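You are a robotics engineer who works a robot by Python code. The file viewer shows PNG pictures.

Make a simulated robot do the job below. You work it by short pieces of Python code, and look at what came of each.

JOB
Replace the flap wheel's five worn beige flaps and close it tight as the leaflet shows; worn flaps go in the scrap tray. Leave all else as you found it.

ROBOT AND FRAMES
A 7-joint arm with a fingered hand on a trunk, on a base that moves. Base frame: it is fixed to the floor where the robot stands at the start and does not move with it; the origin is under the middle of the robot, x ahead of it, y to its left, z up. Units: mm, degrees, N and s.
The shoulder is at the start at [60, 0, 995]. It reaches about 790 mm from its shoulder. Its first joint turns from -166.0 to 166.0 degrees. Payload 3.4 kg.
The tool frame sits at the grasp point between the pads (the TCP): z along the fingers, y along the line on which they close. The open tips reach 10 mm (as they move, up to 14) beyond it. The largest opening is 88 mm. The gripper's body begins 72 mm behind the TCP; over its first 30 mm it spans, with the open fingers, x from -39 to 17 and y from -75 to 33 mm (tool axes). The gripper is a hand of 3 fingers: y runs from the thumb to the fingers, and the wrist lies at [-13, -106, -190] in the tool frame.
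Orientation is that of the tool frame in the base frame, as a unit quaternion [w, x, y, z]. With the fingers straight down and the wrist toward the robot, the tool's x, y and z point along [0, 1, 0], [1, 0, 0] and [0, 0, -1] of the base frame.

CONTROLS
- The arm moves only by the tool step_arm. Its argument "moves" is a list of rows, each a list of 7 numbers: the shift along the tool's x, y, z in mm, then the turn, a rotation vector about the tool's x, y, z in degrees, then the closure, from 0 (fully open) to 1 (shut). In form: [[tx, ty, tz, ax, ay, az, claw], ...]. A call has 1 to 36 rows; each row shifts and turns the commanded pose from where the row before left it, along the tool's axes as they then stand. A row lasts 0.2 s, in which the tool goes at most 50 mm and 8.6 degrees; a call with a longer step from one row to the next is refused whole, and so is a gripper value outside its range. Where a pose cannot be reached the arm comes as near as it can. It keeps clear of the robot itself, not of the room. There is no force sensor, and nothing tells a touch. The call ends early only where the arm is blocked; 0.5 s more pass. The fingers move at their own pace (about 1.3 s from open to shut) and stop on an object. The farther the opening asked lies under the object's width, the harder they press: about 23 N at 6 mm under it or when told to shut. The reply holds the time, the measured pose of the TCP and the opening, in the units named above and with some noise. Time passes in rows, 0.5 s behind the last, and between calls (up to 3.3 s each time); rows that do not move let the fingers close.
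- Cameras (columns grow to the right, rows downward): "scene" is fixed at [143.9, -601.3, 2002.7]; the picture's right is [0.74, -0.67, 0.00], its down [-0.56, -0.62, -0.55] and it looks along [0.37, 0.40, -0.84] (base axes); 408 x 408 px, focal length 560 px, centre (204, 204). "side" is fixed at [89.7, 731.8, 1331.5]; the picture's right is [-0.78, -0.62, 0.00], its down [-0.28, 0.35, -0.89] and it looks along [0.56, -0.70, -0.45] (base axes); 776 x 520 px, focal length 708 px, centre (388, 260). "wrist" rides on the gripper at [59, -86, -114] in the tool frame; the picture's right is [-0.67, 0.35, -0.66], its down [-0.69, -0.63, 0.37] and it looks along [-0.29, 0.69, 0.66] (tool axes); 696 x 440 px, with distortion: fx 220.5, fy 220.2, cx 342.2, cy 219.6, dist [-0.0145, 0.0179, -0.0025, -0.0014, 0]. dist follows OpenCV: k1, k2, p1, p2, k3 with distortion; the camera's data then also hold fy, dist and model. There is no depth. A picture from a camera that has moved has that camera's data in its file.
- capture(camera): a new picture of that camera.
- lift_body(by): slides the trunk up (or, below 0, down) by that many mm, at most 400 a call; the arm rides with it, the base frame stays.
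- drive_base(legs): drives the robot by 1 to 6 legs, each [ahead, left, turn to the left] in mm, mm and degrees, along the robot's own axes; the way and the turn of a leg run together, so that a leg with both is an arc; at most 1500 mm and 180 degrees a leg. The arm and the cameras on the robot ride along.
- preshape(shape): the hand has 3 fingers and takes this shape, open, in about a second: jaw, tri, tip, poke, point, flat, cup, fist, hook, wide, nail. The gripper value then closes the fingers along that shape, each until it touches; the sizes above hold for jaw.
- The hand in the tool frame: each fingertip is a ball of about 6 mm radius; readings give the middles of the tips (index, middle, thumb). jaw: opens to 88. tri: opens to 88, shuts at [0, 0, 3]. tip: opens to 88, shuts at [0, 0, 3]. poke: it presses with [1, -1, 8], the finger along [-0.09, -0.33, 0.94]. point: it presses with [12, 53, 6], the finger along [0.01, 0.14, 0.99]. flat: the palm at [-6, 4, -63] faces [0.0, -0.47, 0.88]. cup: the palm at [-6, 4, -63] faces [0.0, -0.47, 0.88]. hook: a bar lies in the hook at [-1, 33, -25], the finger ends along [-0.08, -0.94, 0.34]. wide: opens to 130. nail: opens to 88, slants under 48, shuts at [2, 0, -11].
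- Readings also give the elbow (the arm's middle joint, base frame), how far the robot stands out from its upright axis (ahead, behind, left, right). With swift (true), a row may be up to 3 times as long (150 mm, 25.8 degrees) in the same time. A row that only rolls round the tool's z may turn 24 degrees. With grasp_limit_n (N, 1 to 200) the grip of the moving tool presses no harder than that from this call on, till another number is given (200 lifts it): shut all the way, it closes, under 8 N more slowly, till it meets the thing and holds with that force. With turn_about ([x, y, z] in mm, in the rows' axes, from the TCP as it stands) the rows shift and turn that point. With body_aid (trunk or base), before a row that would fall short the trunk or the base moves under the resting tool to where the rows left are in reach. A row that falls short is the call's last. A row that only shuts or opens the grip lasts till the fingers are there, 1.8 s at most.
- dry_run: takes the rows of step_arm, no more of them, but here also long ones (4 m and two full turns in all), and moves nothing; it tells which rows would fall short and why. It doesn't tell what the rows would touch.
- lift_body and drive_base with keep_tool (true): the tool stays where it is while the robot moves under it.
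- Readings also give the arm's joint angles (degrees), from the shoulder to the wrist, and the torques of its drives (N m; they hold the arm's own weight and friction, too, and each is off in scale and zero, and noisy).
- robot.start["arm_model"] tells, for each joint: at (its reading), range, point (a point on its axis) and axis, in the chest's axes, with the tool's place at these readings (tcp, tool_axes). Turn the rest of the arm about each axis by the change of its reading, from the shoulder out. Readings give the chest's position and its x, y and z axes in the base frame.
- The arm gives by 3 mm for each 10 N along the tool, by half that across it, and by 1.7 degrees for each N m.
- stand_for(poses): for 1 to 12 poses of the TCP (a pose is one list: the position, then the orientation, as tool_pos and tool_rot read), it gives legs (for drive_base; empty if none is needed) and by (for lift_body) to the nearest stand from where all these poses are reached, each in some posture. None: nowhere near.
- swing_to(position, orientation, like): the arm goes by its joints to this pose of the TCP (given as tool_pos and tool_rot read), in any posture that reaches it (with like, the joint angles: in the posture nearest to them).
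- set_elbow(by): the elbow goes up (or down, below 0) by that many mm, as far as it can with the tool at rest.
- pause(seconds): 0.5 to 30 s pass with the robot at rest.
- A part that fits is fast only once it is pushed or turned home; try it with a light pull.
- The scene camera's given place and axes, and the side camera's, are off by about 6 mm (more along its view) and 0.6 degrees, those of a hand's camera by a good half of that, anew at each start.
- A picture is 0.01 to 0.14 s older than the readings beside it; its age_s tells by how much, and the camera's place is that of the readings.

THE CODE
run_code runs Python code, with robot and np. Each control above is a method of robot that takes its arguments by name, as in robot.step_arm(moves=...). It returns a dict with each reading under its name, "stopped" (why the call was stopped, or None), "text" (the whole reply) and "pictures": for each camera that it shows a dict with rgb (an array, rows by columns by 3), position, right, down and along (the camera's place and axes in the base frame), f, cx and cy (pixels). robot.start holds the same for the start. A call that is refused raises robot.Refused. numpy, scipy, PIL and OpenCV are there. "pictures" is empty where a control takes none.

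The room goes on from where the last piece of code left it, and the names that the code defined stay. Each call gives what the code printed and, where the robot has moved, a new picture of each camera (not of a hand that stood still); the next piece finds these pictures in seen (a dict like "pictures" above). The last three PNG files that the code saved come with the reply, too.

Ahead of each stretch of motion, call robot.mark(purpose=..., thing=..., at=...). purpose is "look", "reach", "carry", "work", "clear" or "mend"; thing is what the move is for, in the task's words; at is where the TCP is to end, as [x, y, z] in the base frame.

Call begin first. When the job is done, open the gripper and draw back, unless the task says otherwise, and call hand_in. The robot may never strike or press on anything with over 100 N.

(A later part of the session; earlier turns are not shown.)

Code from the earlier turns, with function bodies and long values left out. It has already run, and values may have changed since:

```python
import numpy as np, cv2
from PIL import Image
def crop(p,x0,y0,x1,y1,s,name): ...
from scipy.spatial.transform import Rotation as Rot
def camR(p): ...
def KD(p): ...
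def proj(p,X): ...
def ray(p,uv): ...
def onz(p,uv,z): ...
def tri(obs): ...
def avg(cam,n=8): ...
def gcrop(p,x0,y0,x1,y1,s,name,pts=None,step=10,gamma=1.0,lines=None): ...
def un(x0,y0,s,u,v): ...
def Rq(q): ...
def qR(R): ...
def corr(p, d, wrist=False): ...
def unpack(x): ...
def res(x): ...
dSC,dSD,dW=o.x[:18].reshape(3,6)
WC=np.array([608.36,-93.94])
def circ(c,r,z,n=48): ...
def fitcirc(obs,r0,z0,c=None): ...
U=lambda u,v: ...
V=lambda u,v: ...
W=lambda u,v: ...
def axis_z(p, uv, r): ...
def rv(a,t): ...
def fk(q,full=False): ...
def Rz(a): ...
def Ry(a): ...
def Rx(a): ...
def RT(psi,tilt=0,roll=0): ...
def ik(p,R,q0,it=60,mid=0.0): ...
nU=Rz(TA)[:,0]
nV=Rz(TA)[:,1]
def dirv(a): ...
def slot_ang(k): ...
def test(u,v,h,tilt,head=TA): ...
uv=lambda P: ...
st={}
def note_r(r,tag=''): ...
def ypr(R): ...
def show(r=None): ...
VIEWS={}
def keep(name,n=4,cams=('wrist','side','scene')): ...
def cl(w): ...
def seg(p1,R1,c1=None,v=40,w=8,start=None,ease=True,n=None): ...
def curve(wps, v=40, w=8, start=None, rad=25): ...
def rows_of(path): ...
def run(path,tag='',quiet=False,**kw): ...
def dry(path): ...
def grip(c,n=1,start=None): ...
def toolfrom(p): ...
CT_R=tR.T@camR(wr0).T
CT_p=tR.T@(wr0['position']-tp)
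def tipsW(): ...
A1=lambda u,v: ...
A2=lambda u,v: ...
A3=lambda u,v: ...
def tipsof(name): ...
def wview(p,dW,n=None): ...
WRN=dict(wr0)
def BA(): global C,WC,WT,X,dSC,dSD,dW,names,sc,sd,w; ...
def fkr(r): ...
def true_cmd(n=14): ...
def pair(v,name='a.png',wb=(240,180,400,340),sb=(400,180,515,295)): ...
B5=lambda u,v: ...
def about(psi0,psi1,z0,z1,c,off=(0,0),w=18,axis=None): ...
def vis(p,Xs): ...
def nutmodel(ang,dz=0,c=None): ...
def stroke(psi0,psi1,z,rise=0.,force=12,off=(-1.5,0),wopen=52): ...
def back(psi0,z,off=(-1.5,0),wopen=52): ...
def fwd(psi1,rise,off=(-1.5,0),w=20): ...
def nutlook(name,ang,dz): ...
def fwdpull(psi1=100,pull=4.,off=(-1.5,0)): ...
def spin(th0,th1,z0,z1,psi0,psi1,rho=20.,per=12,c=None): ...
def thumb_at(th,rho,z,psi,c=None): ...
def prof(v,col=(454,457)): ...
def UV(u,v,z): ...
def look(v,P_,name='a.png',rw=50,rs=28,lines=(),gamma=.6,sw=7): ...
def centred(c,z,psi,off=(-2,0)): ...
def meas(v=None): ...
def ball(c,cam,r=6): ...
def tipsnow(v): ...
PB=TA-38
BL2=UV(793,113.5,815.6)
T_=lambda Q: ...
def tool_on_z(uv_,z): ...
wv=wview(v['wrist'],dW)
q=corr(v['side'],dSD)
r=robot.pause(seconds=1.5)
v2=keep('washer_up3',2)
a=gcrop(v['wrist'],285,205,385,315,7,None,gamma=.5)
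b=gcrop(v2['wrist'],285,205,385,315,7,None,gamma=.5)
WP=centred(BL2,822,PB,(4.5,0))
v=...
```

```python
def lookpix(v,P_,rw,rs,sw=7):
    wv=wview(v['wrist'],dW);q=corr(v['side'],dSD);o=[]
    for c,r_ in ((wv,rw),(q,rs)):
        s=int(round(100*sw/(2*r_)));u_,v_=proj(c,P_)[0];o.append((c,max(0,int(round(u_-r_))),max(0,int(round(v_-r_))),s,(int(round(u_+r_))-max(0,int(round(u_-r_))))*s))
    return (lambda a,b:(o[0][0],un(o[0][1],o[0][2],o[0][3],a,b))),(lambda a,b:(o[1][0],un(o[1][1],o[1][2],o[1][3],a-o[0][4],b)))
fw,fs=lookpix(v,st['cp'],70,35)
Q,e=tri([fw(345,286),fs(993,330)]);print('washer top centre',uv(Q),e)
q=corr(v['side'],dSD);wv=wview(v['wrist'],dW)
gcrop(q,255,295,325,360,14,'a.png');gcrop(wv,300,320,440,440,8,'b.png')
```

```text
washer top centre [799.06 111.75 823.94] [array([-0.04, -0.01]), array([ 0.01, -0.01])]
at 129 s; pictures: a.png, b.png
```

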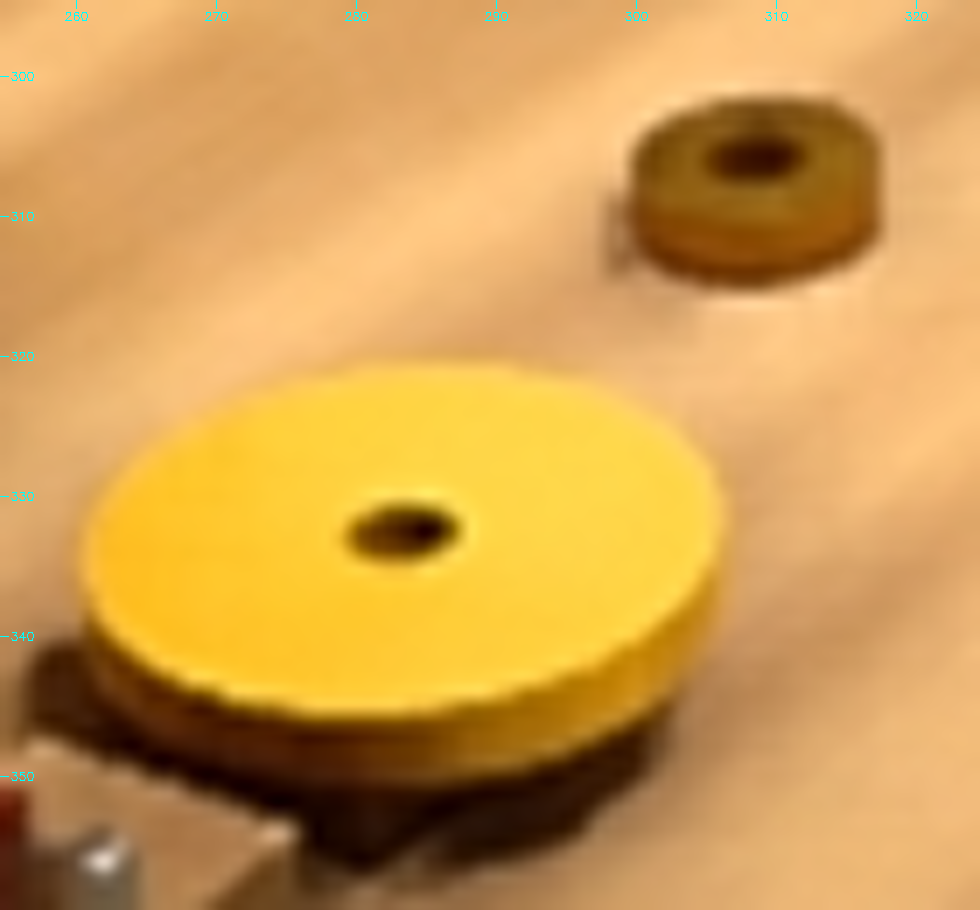

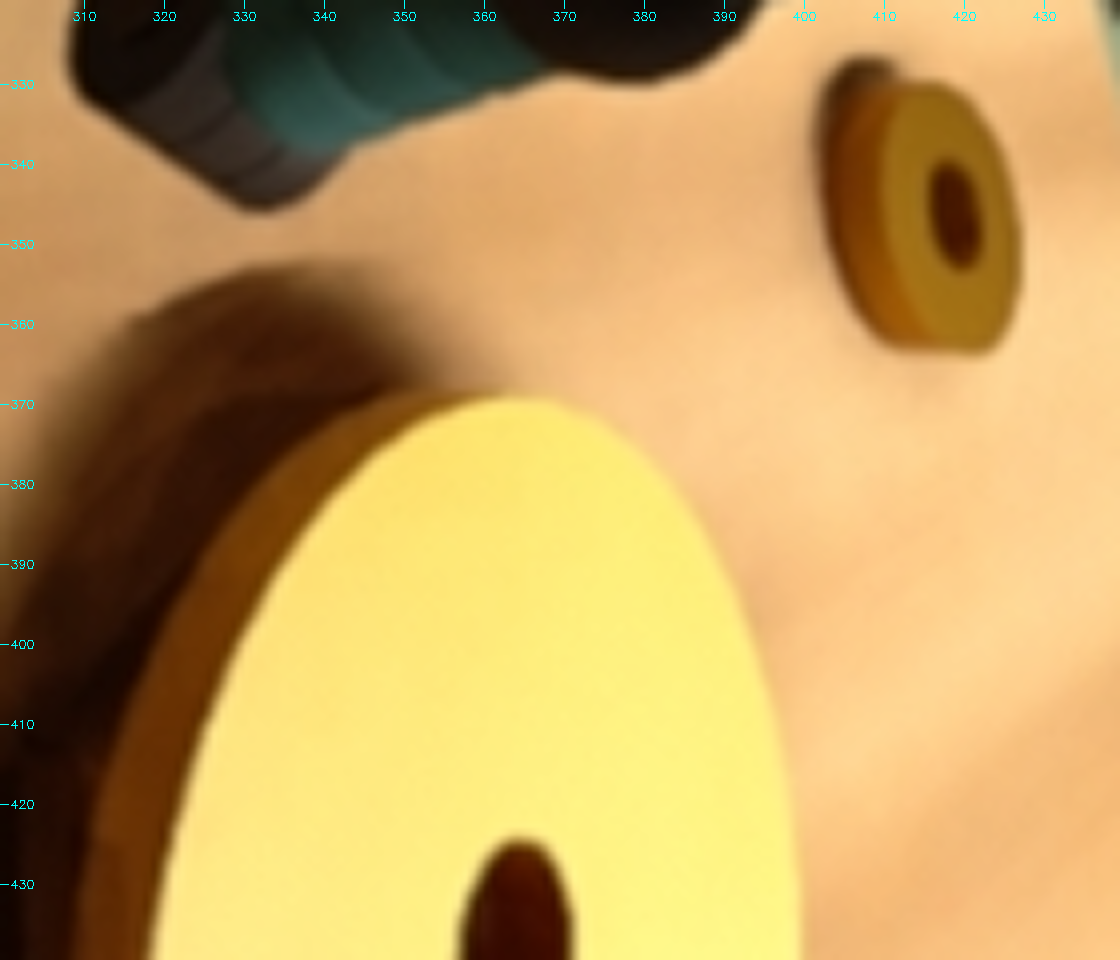

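```python
Q,e=tri([(q,un(255,295,14,403,533)),(wv,un(300,320,8,516,955))]);print('cap top',Q,uv(Q),e);CAPC=Q
Q,e=tri([(q,un(255,295,14,756,157)),(wv,un(300,320,8,955,215))]);print('spacer top',Q,uv(Q),e);SPC=Q
zblk=CAPC[2]-8.4;dz=823.9-3.6-zblk;print(zblk,dz)
P_=st['cp']-4*nU+1.5*nV-[0,0,dz]
robot.mark(purpose='carry',thing='black washer',at=P_.tolist())
p=seg(P_+[0,0,dz*.6],st['cR'],n=1);p+=seg(P_,st['cR'],n=1,start=p[-1])
run(p,'washer set');v=keep('washer_set',2);print(meas(v),st['cp']);look(v,st['cp'],rw=70,rs=35,gamma=.5)
```

```text
cap top [676.79 201.28 825.78] [697.46 110.   825.78] [array([ 0.07, -0.12]), array([-0.35, -0.01])]
spacer top [713.76 116.6  813.6 ] [722.91  21.18 813.6 ] [array([ 0.03, -0.13]), array([-0.22,  0.04])]
817.3836004977836 2.9163995022163363
t 130.0 pos [764.9 214.2 821.6] ypr [-30.1   -0.1   -0.06] w 45.6 | dev [ 0.32 -0.26  2.52] rot [ 0.06 -0.1   0.3 ] | stopped: None
   q [-42.1, 58.7, -45.6, 70.8, 10.4, 38.6, 52.5] tq [0.11, -11.57, -3.74, -3.71, -0.15, -0.07, 0.01] tips [[0.5, 29.7, -10.4], [-7.1, -2.7, -49.3], [1.0, -28.7, -10.0]]
[765.16 213.88 820.2 ] [764.58 214.46 819.08]
at 130 s; pictures: scene, wrist, side, a.png
```

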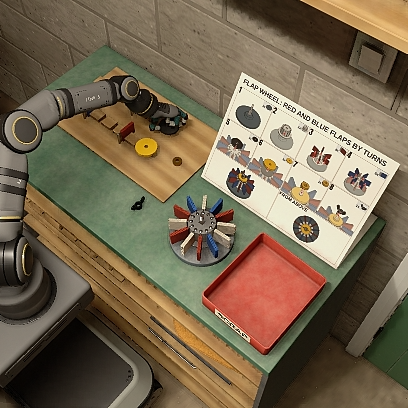

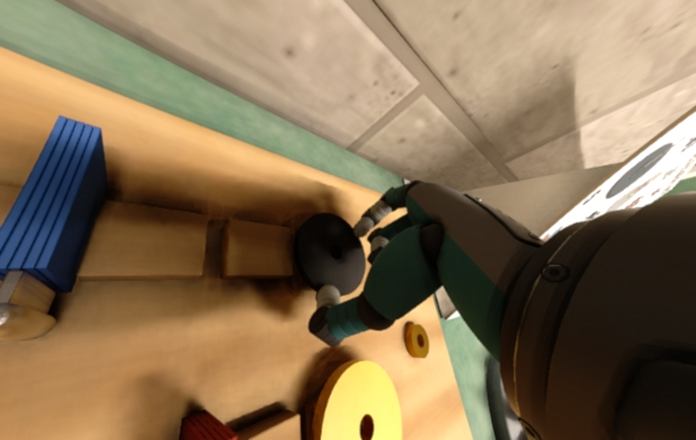

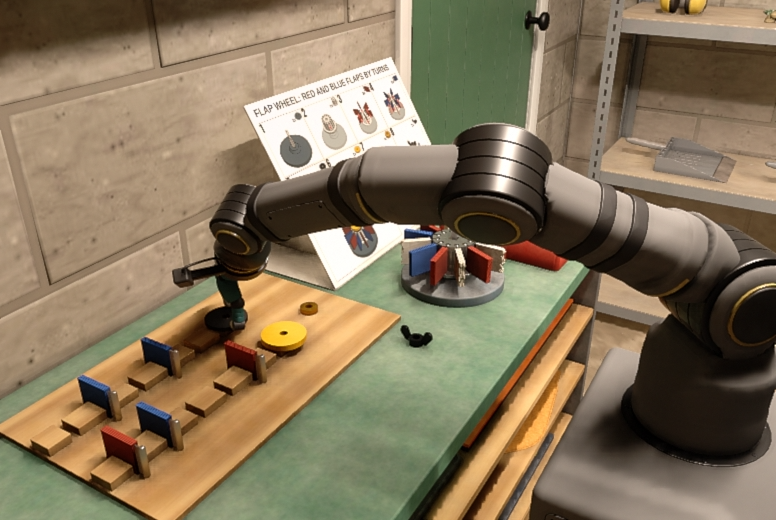

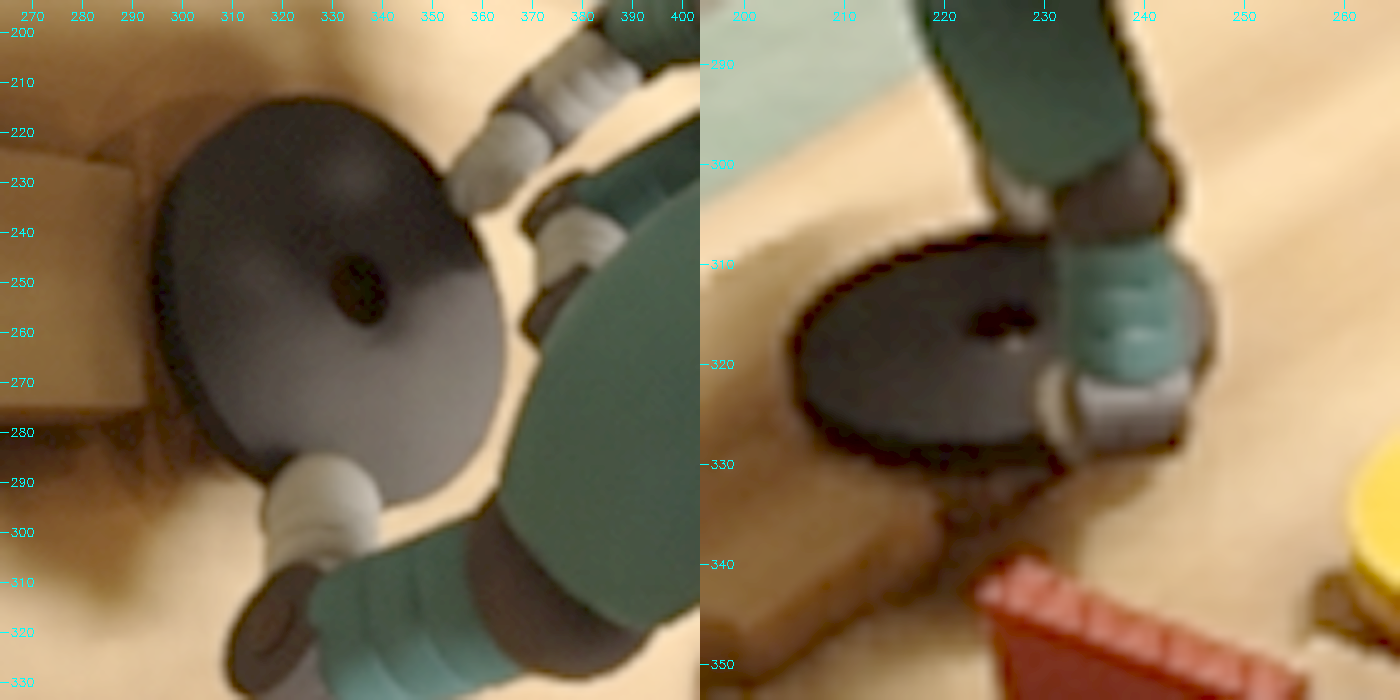

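```python
robot.mark(purpose='clear',thing='black washer',at=(st['cp']+[0,0,50]).tolist())
p=grip(cl(68),2);p+=seg(st['cp']+[-10,-20,60],st['cR'],cl(75),start=p[-1],v=30)
run(p,'washer rel');v=keep('washer_rel',2)
r=robot.preshape(shape='jaw');note_r(r,'jaw');st['c']=0.;show()
look(v,BL2,'a.png',rw=60,rs=35,gamma=.5)
wv=wview(VIEWS['washer_off']['wrist'],dW)
gcrop(wv,240,220,330,330,12,'b.png',gamma=.7,lines=[proj(wv,circ(np.r_[WC,0]+26.5*dirv(slot_ang(k)),3.7,876.3,20)) for k in range(12)])
q=corr(v['side'],dSD);gcrop(q,425,205,485,255,20,'c.png',gamma=.7)
```

```text
t 132.8 pos [754.3 194.7 879.5] ypr [-30.1   -0.16   0.04] w 71.9 | dev [-0.28  0.24  0.42] rot [ 0.16 -0.04  0.3 ] | stopped: None
   q [-43.5, 49.3, -47.8, 75.5, 8.1, 41.6, 48.5] tq [-0.11, -11.89, -4.36, -4.01, -0.26, -0.27, 0.08] tips [[0.0, 42.5, 3.5], [-7.1, -3.0, -39.6], [0.2, -44.1, 1.4]]
t 133.7 pos [754.3 194.8 879.3] ypr [-30.1  -0.   -0. ] w 78.5 | dev [-0.28  0.34  0.22] rot [0.  0.  0.3] | stopped: None
   q [-43.5, 49.4, -47.7, 75.5, 8.0, 41.6, 48.5] tq [-0.4, -11.58, -4.34, -4.03, -0.21, -0.4, 0.07] tips [[4.6, 49.9, 1.1], [-8.6, 44.0, 3.3], [0.2, -49.6, 1.4]]
at 134 s; pictures: scene, wrist, side, a.png, b.png, c.png
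```

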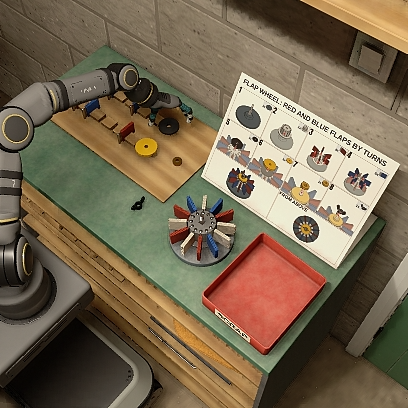

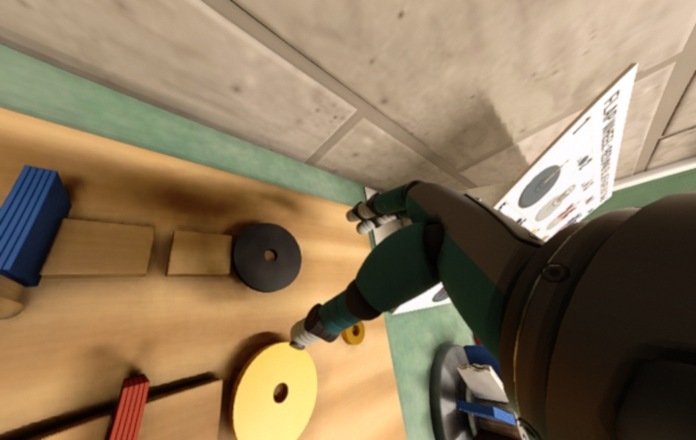

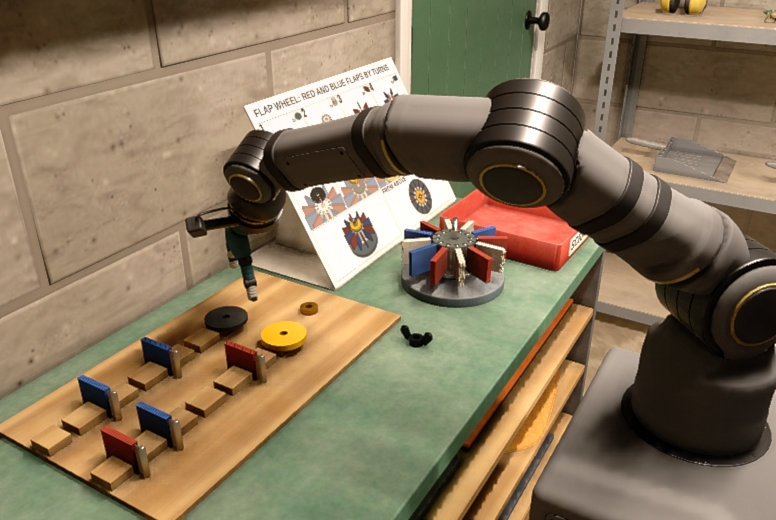

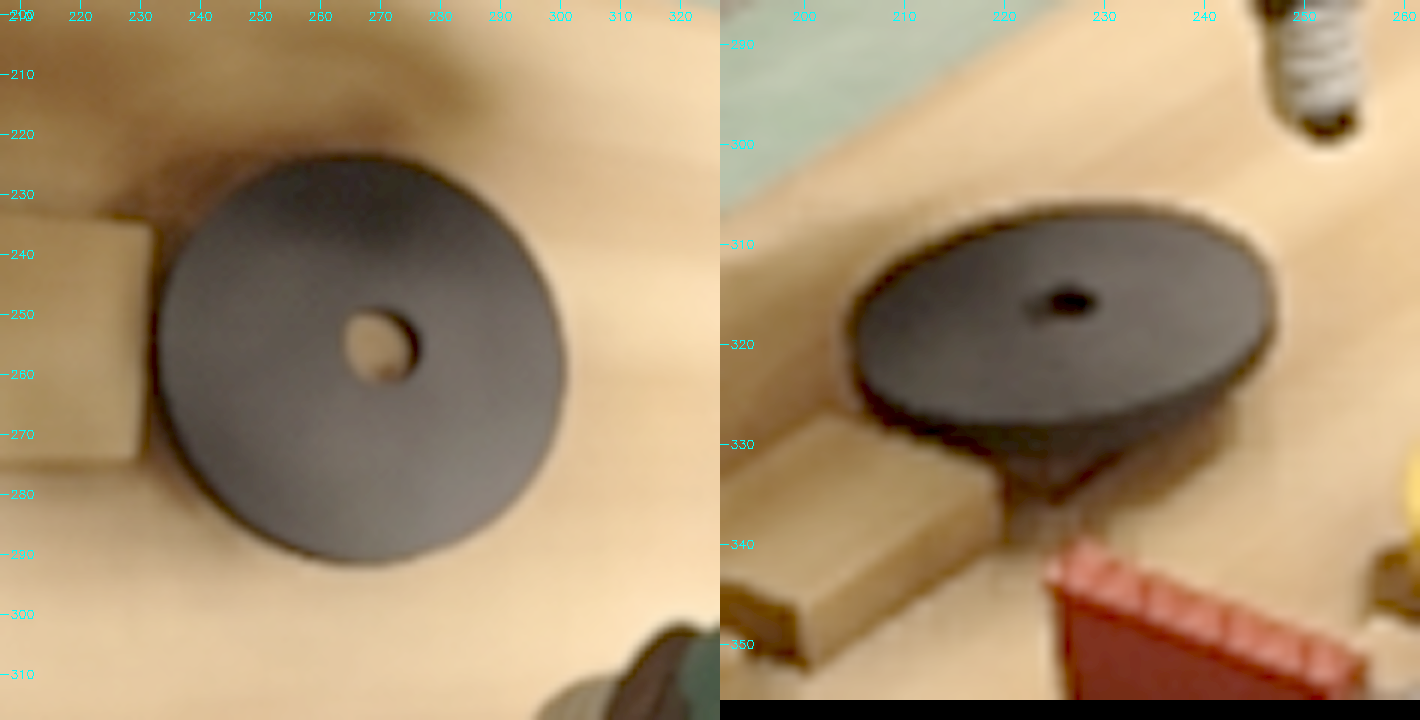

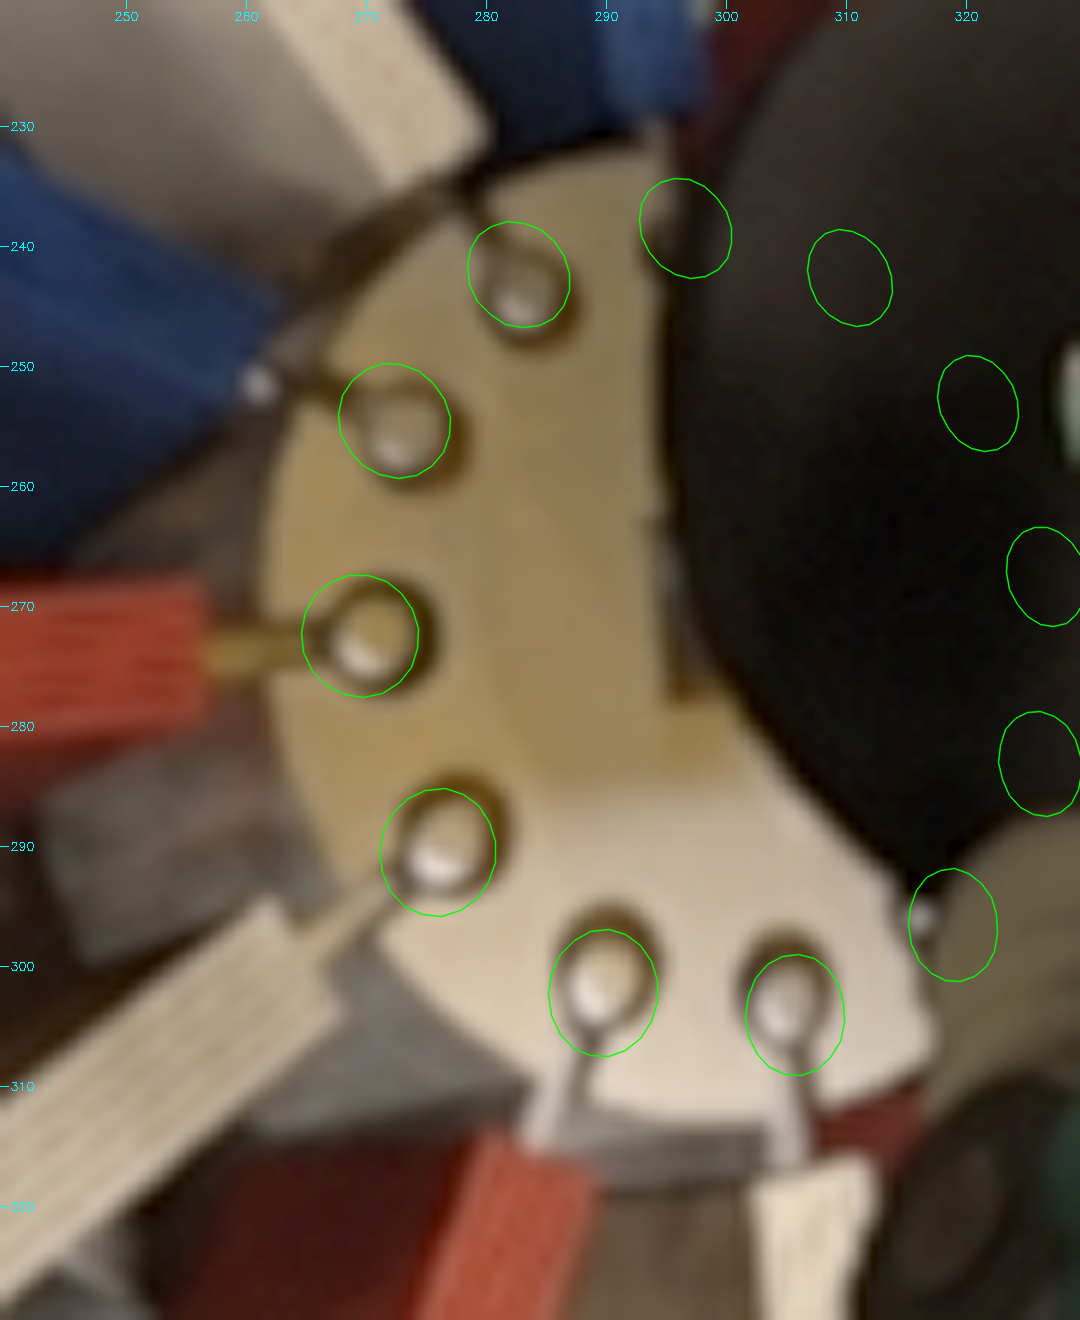

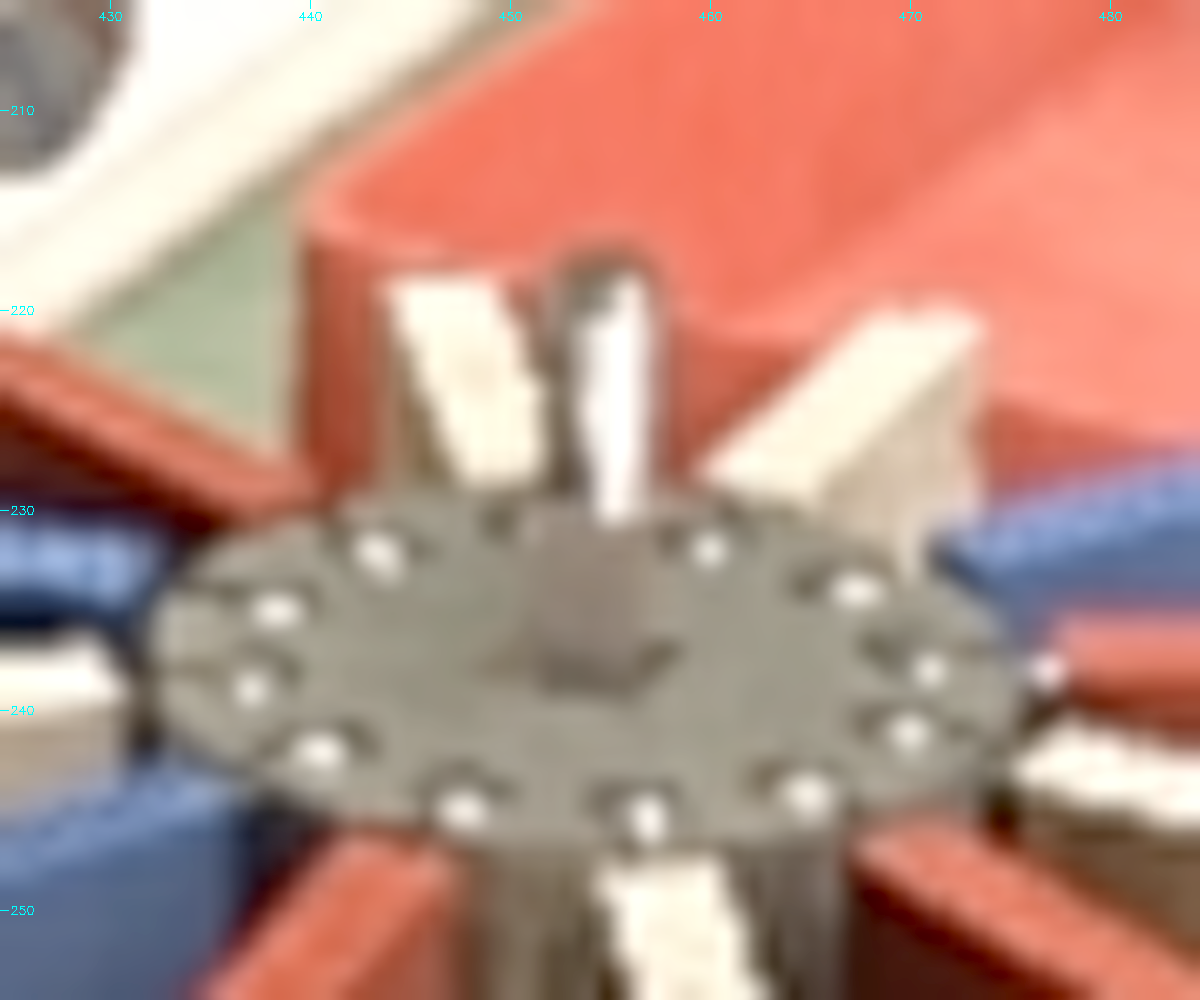

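```python
def wornpose(k,opt,dz=0):
    a=slot_ang(k)
    if opt=='B': psi=(a-90+180)%360-180;return np.r_[WC,867.8+dz]+68*dirv(a),psi,20
    psi=(a+90+180)%360-180;return np.r_[WC,869.3+dz]+64*dirv(a),psi,-20
def flapbox(a,r0=35.5,r1=81.5,z0=833.3,z1=873.3,t=3.5,c=None):
    c=np.r_[WC,0] if c is None else c;d=dirv(a);n=dirv(a+90);Z=np.array([0,0,1.])
    top=np.array([c+r*d+s*t*n+z1*Z for r,s in [(r0,1),(r1,1),(r1,-1),(r0,-1),(r0,1)]]);return [top]
P_,psi,tl=wornpose(0,'B')
robot.mark(purpose='reach',thing='worn flap 1 of 5',at=P_.tolist())
p=curve([(P_+[20,50,55],(psi,tl),cl(20)),(P_+[0,0,35],(psi,tl),cl(16)),(P_+[0,0,19],(psi,tl),cl(16))],v=40,rad=25);p+=grip(cl(16),1,p[-1]);dry(p)
run(p,'over w0');v=keep('over_w0',3);print(meas(v),st['cp'])
look(v,P_,rw=60,rs=35,lines=flapbox(slot_ang(0))+flapbox(slot_ang(1))+flapbox(slot_ang(11)))
```

```text
every row is in reach
fingertips at the last pose, as now bent (base frame): [[695.0, -81.0, 883.0], [685.0, -90.0, 886.0], [624.0, -10.0, 886.0]]
t 137.5 pos [657.5 -46.8 888.3] ypr [-47.39  19.9   -0.02] w 17.2 | dev [-0.36 -0.04  1.5 ] rot [ 0.05 -0.09  0.04] | stopped: None
   q [-40.2, 42.9, -62.3, 97.4, -2.0, 43.1, 40.8] tq [-0.31, -8.5, -4.94, -3.89, -0.28, -0.2, 0.13] tips [[5.2, 10.5, 2.1], [-9.4, 11.3, 2.4], [0.8, -11.0, 0.8]]
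[658.18 -46.75 887.24] [657.86 -46.76 886.8 ]
at 138 s; pictures: scene, wrist, side, a.png
```

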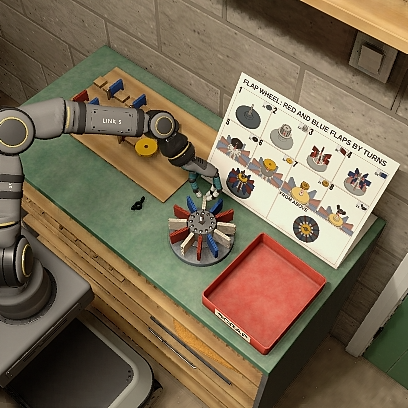

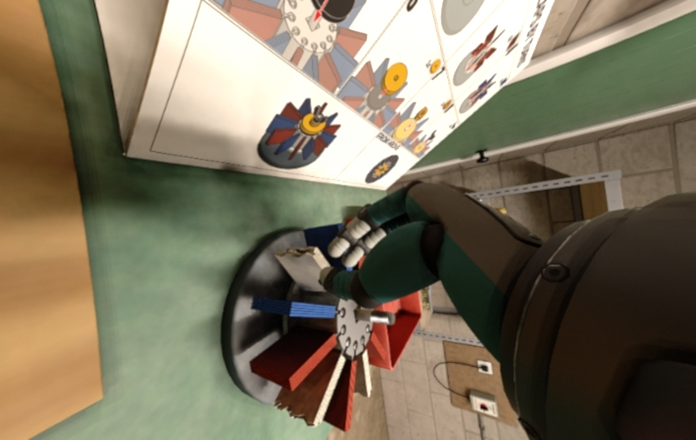

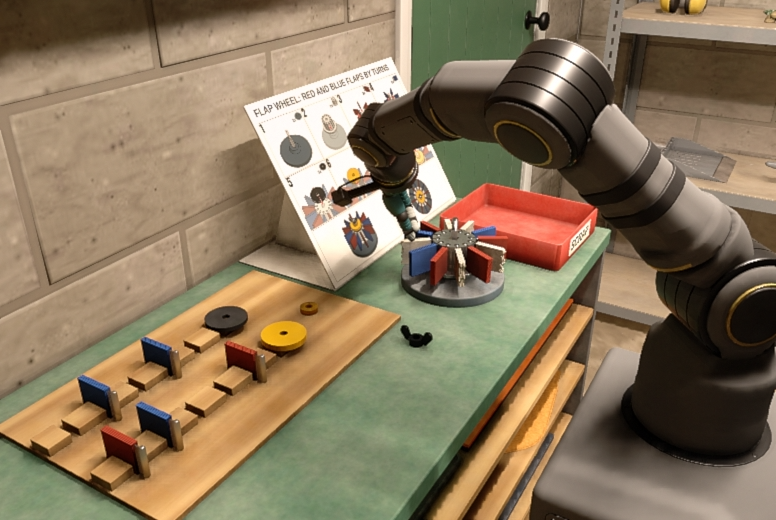

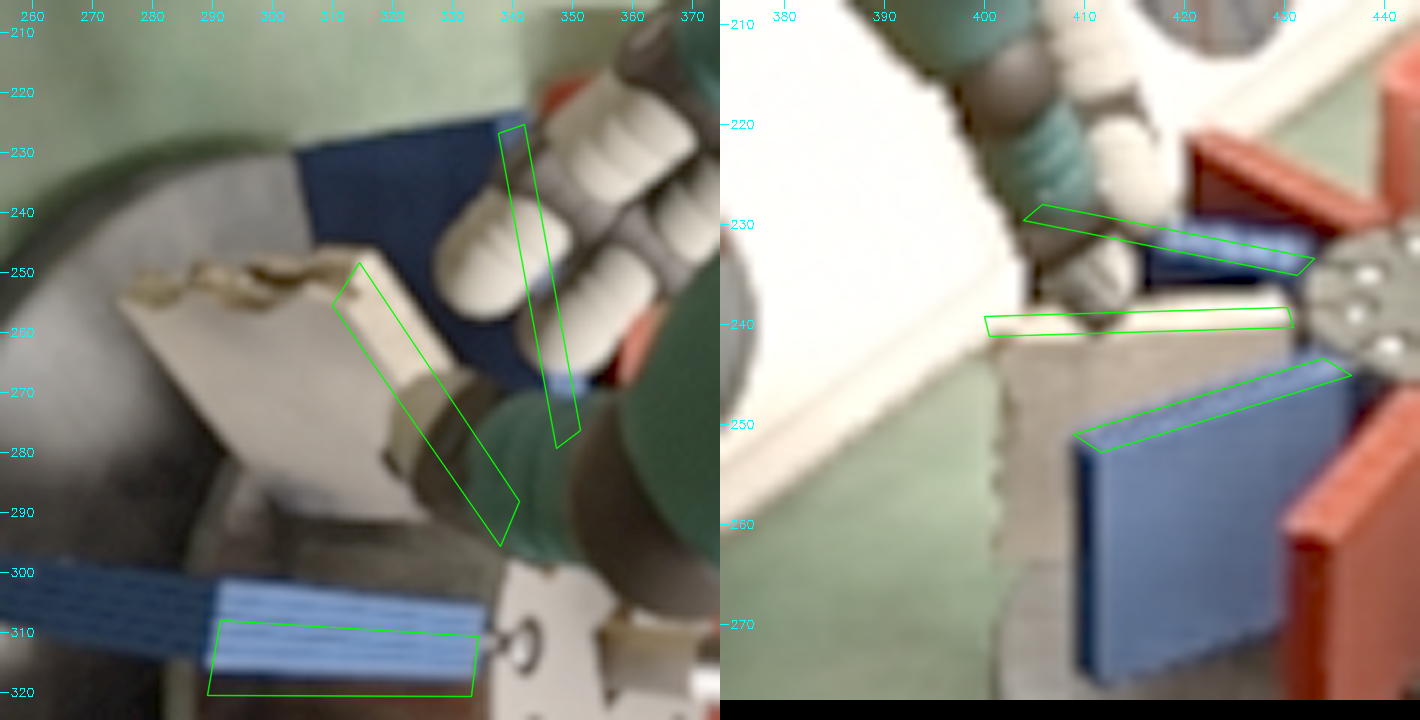

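```python
wv=wview(v['wrist'],dW);q=corr(v['side'],dSD);p_,R_=toolfrom(v['wrist'])
gcrop(wv,240,205,400,365,8,'a.png',gamma=.7,lines=[proj(wv,ball(t,wv,5.5)) for t in tipsnow(v)]+[proj(wv,circ(np.r_[WC,0]+25.3*dirv(slot_ang(k)),3.7,875.6,20)) for k in range(12)]+[proj(wv,circ(WC,4,907.2))])
print(p_,st['p'],fkr(st['r'])[0],ypr(R_))
print(st['r']['text'])
```

```text
[659.46 -46.27 887.58] [657.5 -46.8 888.3] [657.88 -46.9  886.94] [-47.19  19.76   0.1 ]
time: 137.5
tool_pos: [657.5, -46.8, 888.3]
tool_rot: [0.063, 0.918, 0.358, -0.161]
grip_width: 17.2
shape: jaw
fingertips: [[5.2, 10.5, 2.1], [-9.4, 11.3, 2.4], [0.8, -11.0, 0.8]]
joint angles: [-40.2, 42.9, -62.3, 97.4, -2.0, 43.1, 40.8]
joint torques: [-0.31, -8.5, -4.94, -3.89, -0.28, -0.2, 0.13]
elbow: [350.6, 176.3, 1174.3]
joints allow a turn about the tool's z of: [80.0, -150.0]
trunk travel left (down, up): [-468.0, 122.0]
robot x, y, heading: [141.4, 47.2, 7.6]
stands out: [551.0, 263.0, 276.0, 264.0]
chest position: [141.9, 48.9, 993.0]
chest axes: [[0.9912, 0.1326, 0.0001], [-0.1326, 0.9912, -0.0006], [-0.0002, 0.0006, 1.0]]
at 138 s; pictures: a.png
```

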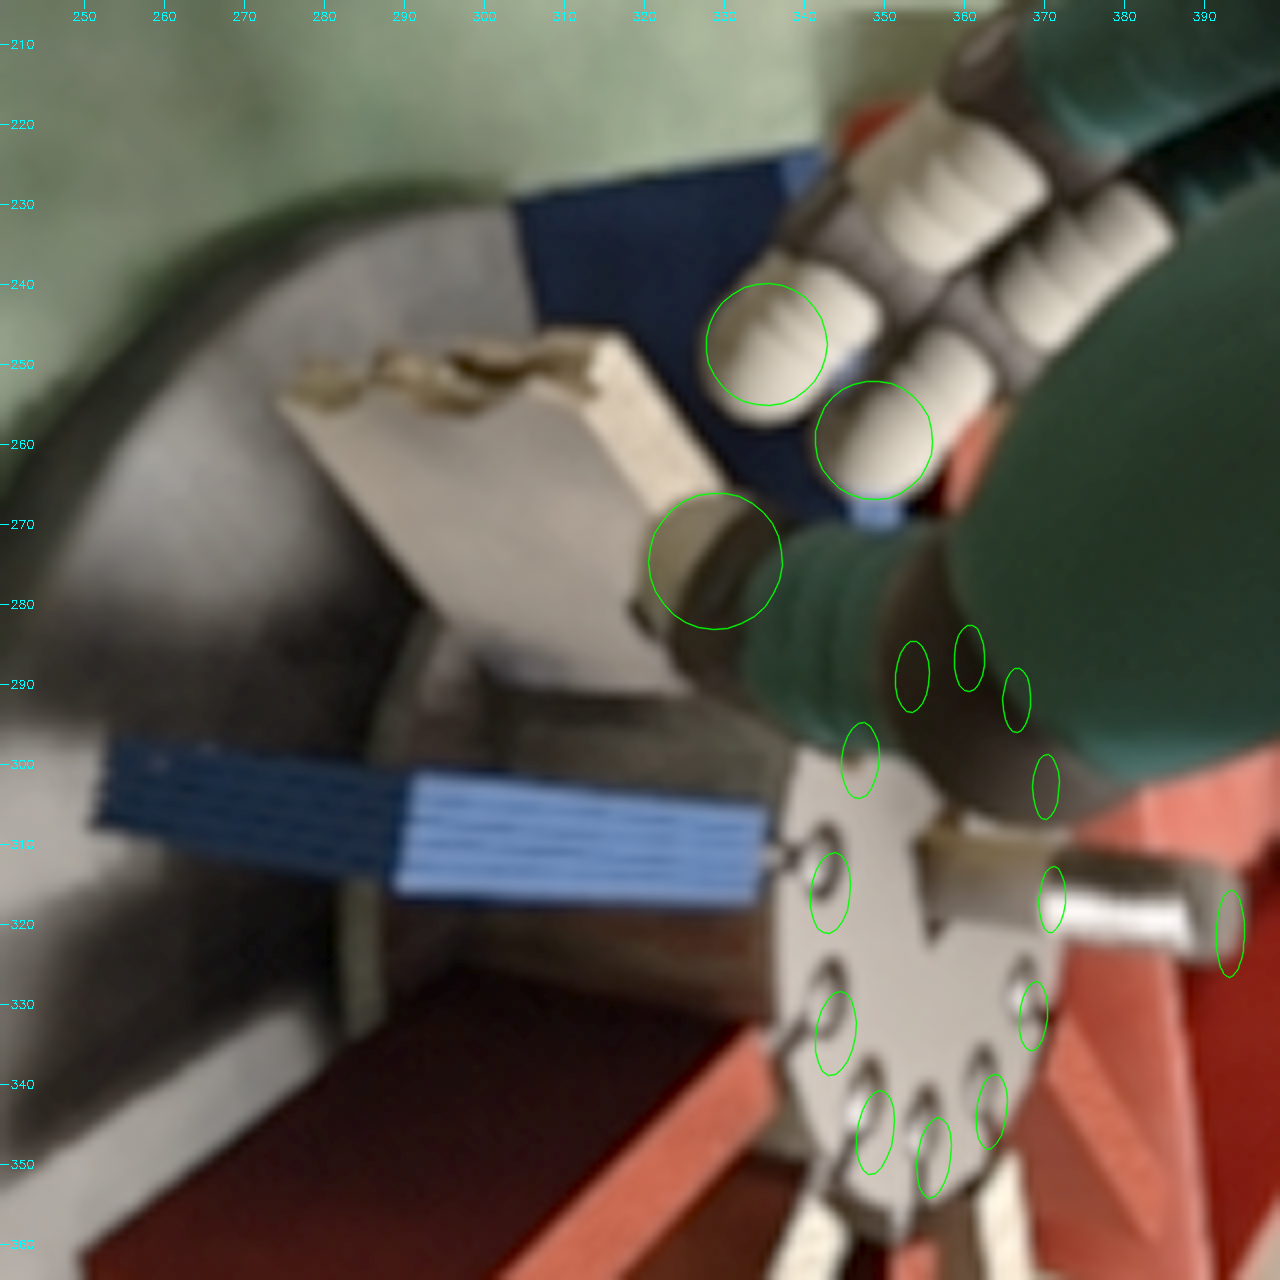

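```python
D=[]
for n,vv in VIEWS.items():
    if 'wrist' not in vv: continue
    r=vv['r'];pc,Rc=toolfrom(vv['wrist']);pr=np.array(r['tool_pos']);Rr=Rq(r['tool_rot']);pf,Rf=fkr(r)
    D.append(np.r_[pc-pr,Rr.T@(pc-pr),pf-pr,np.degrees(Rot.from_matrix(Rr.T@Rc).as_rotvec()),pc-pf])
    print('%-15s'%n,round(ypr(Rr)[0]),D[-1][:12].round(1))
D=np.array(D);print(D.mean(0),D.std(0))
```

```text
drive           8 [ 0.2  0.4  0.2  0.4  0.2 -0.2  0.7  1.2  0.1  0.   0.1 -0.2]
overnut         13 [-0.5  0.   0.4  0.1 -0.5 -0.4  0.3  1.1  1.7  0.  -0.  -0.1]
nutgrip         13 [-0.2 -0.3  1.4 -0.2 -0.3 -1.4  1.   1.3  1.5  0.1  0.1 -0.2]
crack           38 [-1.2 -0.   0.8  0.7 -0.9 -0.8  0.5  0.8  1.   0.1  0.1 -0.2]
stroke1         106 [-2.  -1.2  1.1  2.3 -0.6 -1.1 -0.1  0.6  0.3  0.1  0.1 -0.1]
back1           -84 [ 0.5  1.   2.1  0.6 -0.9 -2.1  0.9  1.4  1.4 -0.1  0.1 -0.2]
stroke2         102 [-1.2  0.9  0.1  1.   1.1 -0.1  1.6  0.7  0.2 -0.2  0.1 -0.3]
stroke3         100 [-1.1  0.5  0.9  1.   0.7 -0.9  1.2 -1.5  0.1 -0.1  0.1 -0.1]
pull1           100 [-2.2  0.  -0.2  2.2  0.4  0.2  0.5 -1.1 -0.8  0.1  0.2 -0.2]
back3           -88 [-0.6 -1.3  2.3 -0.7  1.3 -2.3  0.3 -0.3  1.2  0.   0.1 -0.2]
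stroke4         100 [-1.7 -0.2 -0.5  1.7  0.1  0.5 -0.1 -0.6 -0.6  0.   0.3 -0. ]
stroke5         100 [-0.4 -0.5  0.8  0.5 -0.4 -0.8  0.9  0.2  0.   0.1  0.1 -0.1]
spin1           40 [ 0.9  0.4  1.  -0.3  1.  -1.   1.6 -0.4  0.2  0.1  0.1 -0.2]
spin2           -122 [-1.6 -0.3  1.  -1.2  1.1 -1.  -0.3  0.7  0.1  0.1 -0.  -0.1]
nut_gripped     -125 [-1.3 -2.   0.3  0.1  2.4 -0.3 -0.5 -0.4 -0.2 -0.1 -0.  -0.1]
nut_up          -125 [-2.2 -0.4 -0.2 -1.6  1.5  0.2 -0.4 -0.1 -1.6 -0.   0.1 -0.1]
nut_down        -82 [ 1.9 -0.   0.3  1.8  0.3 -0.3  2.   0.7  0.   0.2  0.  -0.1]
over_spacer     -82 [-0.7 -0.3  1.2 -0.7  0.2 -1.2  0.6  0.2  0.2  0.  -0.1 -0.2]
spacer_gripped  -82 [ 1.1 -1.3  0.2  0.9  1.5 -0.2  0.4 -0.1 -0.5  0.  -0.  -0.2]
spacer_up       -82 [ 0.6 -0.9 -0.1  0.5  1.   0.1  0.1 -0.3 -0.7  0.1  0.  -0.2]
spacer_down     -82 [ 2.6 -1.4  0.2  2.4  1.7 -0.2  2.6  0.1 -1.1  0.   0.2 -0.2]
spacer_rel      -82 [ 1.4 -0.4  1.6  1.3  0.5 -1.6  1.2 -0.1 -0.2  0.   0.2 -0.3]
over_cap        -82 [ 0.2 -2.   1.8 -0.1  2.  -1.8  0.2 -0.7 -0.2 -0.1  0.1 -0.2]
cap_gripped     -82 [ 0.7  0.1 -1.5  0.7 -0.   1.5  0.6  0.6 -1.3  0.1  0.1 -0.1]
cap_up          -82 [-0.1 -2.  -1.6 -0.3  2.   1.6 -0.1 -0.9 -1.6  0.1  0.  -0.1]
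cap_down        -30 [-0.6  0.2 -1.1 -0.1 -0.7  1.1 -0.5  0.5 -1.1 -0.   0.2 -0.1]
cap_set         -30 [ 1.  -0.5  0.5  0.1  1.1 -0.5  2.3  0.7 -0.8  0.1  0.2 -0.2]
cap_rel         -30 [ 0.5 -1.4  1.4 -0.9  1.1 -1.4 -1.2 -1.1 -0.   0.1  0.2 -0.1]
over_washer     -30 [ 2.3 -1.8 -0.1 -0.4  2.9  0.2  2.1 -0.8 -0.6  0.1  0.2 -0.2]
at_washer       -30 [ 0.2 -0.2  0.8 -0.1  0.3 -0.8  0.4 -0.4 -0.7 -0.1  0.1 -0.3]
washer_gripped  -30 [ 0.6  0.4  0.4  0.7  0.3 -0.4  1.  -0.6  0.5 -0.   0.1 -0.1]
washer_up       -30 [-1.   0.1 -0.7 -0.4 -0.9  0.7  0.5 -1.   0.2 -0.   0.1 -0.1]
nail54          -30 [-1.1 -0.6 -1.1 -1.1 -0.7  1.1  0.4 -0.3 -0.3  0.1  0.1 -0.1]
nails_down      -30 [ 2.3 -0.4  1.3  0.8  2.2 -1.3  1.  -0.8  0.7 -0.  -0.  -0.3]
nails_on        -30 [ 0.  -0.3  0.3 -0.2  0.2 -0.3  1.1 -1.2  0.1  0.   0.1 -0.3]
nail_lift       -30 [ 1.7 -0.6  0.3  0.4  1.7 -0.3  1.1  0.1 -0.3 -0.   0.1 -0.2]
nail_shut       -30 [-0.5  0.5  2.5  0.2 -0.7 -2.5  0.8 -0.2  2.1 -0.1  0.2 -0.3]
washer_up2      -30 [ 0.   0.1  0.5  0.1 -0.  -0.5  1.  -0.2  0.3 -0.   0.  -0.2]
washer_up3      -30 [ 0.1  0.1  0.5  0.1  0.  -0.5  1.3  0.4  0.4 -0.1 -0.  -0.1]
washer_off      -30 [-1.2 -1.  -2.6 -1.5 -0.5  2.6  0.6 -0.7 -1.3 -0.   0.1 -0.1]
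washer_down     -30 [ 1.   1.5  0.5  1.8  0.1 -0.5  0.7  0.1 -0.4 -0.   0.2 -0.2]
washer_set      -30 [ 0.9 -0.5 -0.8  0.   1.   0.8  0.2 -0.2 -2.3  0.   0.1 -0.1]
washer_rel      -30 [ 0.6 -0.8  1.1 -0.4  0.9 -1.1  0.7 -1.  -0.2 -0.1 -0.1 -0.1]
over_w0         -47 [ 2.   0.5 -0.7  1.9  0.9  0.1  0.4 -0.1 -1.4  0.1  0.1 -0.2]
[ 0.04 -0.36  0.38  0.32  0.56 -0.39  0.67 -0.09 -0.13  0.02  0.09 -0.16 -0.63 -0.27  0.51] [1.23 0.8  1.04 0.98 0.97 1.03 0.76 0.72 0.91 0.09 0.08 0.07 1.06 0.88 0.74]
at 138 s; pictures: none, as the robot has not moved
```

```python
# better mount: fold the mean offsets into the camera-in-tool pose
CT_p=CT_p+np.array([.32,.56,-.39]);CT_R=Rot.from_rotvec(np.radians([.02,.09,-.16])).as_matrix()@CT_R
# position is fixed by the mean camera place in the reading's tool frame
CT_p=np.mean([Rq(vv['r']['tool_rot']).T@(vv['wrist']['position']-np.array(vv['r']['tool_pos'])) for vv in VIEWS.values() if 'wrist' in vv],0);print(CT_p)
WRN['position']=CT_p.copy();WRN['right'],WRN['down'],WRN['along']=CT_R.T;WT=corr(WRN,dW)
def fused(v):
    r=v['r'];pc,Rc=toolfrom(v['wrist']);Rr=Rq(r['tool_rot']);pf,Rf=fkr(r)
    R=Rot.from_matrix([Rc,Rr]).mean().as_matrix()
    return (pc+np.array(r['tool_pos'])+pf-np.array([.6,0,-.3]))/3,R
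def camat(p,R,img):
    q=dict(WT);q['position']=p+R@WT['position'];q['right'],q['down'],q['along']=(R@camR(WT).T).T;q['rgb']=img;return q
def wcam(v): return camat(*fused(v),v['wrist']['rgb'])
def meas(v): return fused(v)[0]
def tipsnow(v): 
    p_,R_=fused(v);return [p_+R_@np.array(t) for t in v['r']['fingertips']]
def look(v,P_,name='a.png',rw=50,rs=28,lines=(),gamma=.6,sw=7):
    out=[];geo=[]
    for c,r_ in ((wcam(v),rw),(corr(v['side'],dSD),rs)):
        s=int(round(100*sw/(2*r_)));u_,v_=proj(c,P_)[0];x0,y0=max(0,int(round(u_-r_))),max(0,int(round(v_-r_)))
        out.append(gcrop(c,x0,y0,x0+2*r_,y0+2*r_,s,None,gamma=gamma,lines=[proj(c,l) for l in lines]));geo.append((c,x0,y0,s,out[-1].shape[1]))
    h=max(o.shape[0] for o in out);Image.fromarray(np.hstack([np.pad(o,((0,h-o.shape[0]),(0,0),(0,0))) for o in out])).save(name)
    return (lambda a,b:(geo[0][0],un(*geo[0][1:4],a,b))),(lambda a,b:(geo[1][0],un(*geo[1][1:4],a-geo[0][4],b)))
print(meas(v)-st['cp'])
P_,psi,tl=wornpose(0,'B')
p=grip(cl(21));p+=seg(P_,RT(psi,tl),start=p[-1],v=8)
run(p,'astride w0',grasp_limit_n=200);v=keep('astride_w0',2);print(meas(v)-st['cp']);look(v,P_,'b.png',rw=60,rs=35)
run(grip(1.,2),'grip w0');v=keep('grip_w0',2);print(meas(v)-st['cp']);look(v,P_,rw=60,rs=35)
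```

```text
[  58.94  -85.7  -113.81]
[-0.01  0.14  0.82]
t 139.0 pos [658.2 -46.2 868.3] ypr [-47.39  19.9   -0.02] w 19.5 | dev [0.34 0.56 0.5 ] rot [ 0.05 -0.09  0.04] | stopped: None
   q [-39.3, 45.0, -60.8, 98.2, -1.2, 40.8, 41.9] tq [0.08, -8.73, -4.76, -3.44, -0.25, -0.3, 0.14] tips [[4.7, 16.0, 2.7], [-9.5, 17.4, 2.5], [-0.2, -16.4, 3.5]]
[0.28 0.41 0.84]
t 140.7 pos [658.1 -46.5 868. ] ypr [-47.39  19.9   -0.02] w 2.0 | dev [0.24 0.26 0.2 ] rot [ 0.05 -0.09  0.04] | stopped: None
   q [-39.3, 45.0, -60.8, 98.2, -1.2, 40.7, 41.9] tq [0.12, -8.73, -4.39, -4.13, -0.19, -0.41, 0.03] tips [[4.8, 5.7, 3.6], [-7.7, 7.4, 2.7], [1.1, -8.0, 1.9]]
[0.31 0.17 0.7 ]
at 141 s; pictures: scene, wrist, side, b.png, a.png
```

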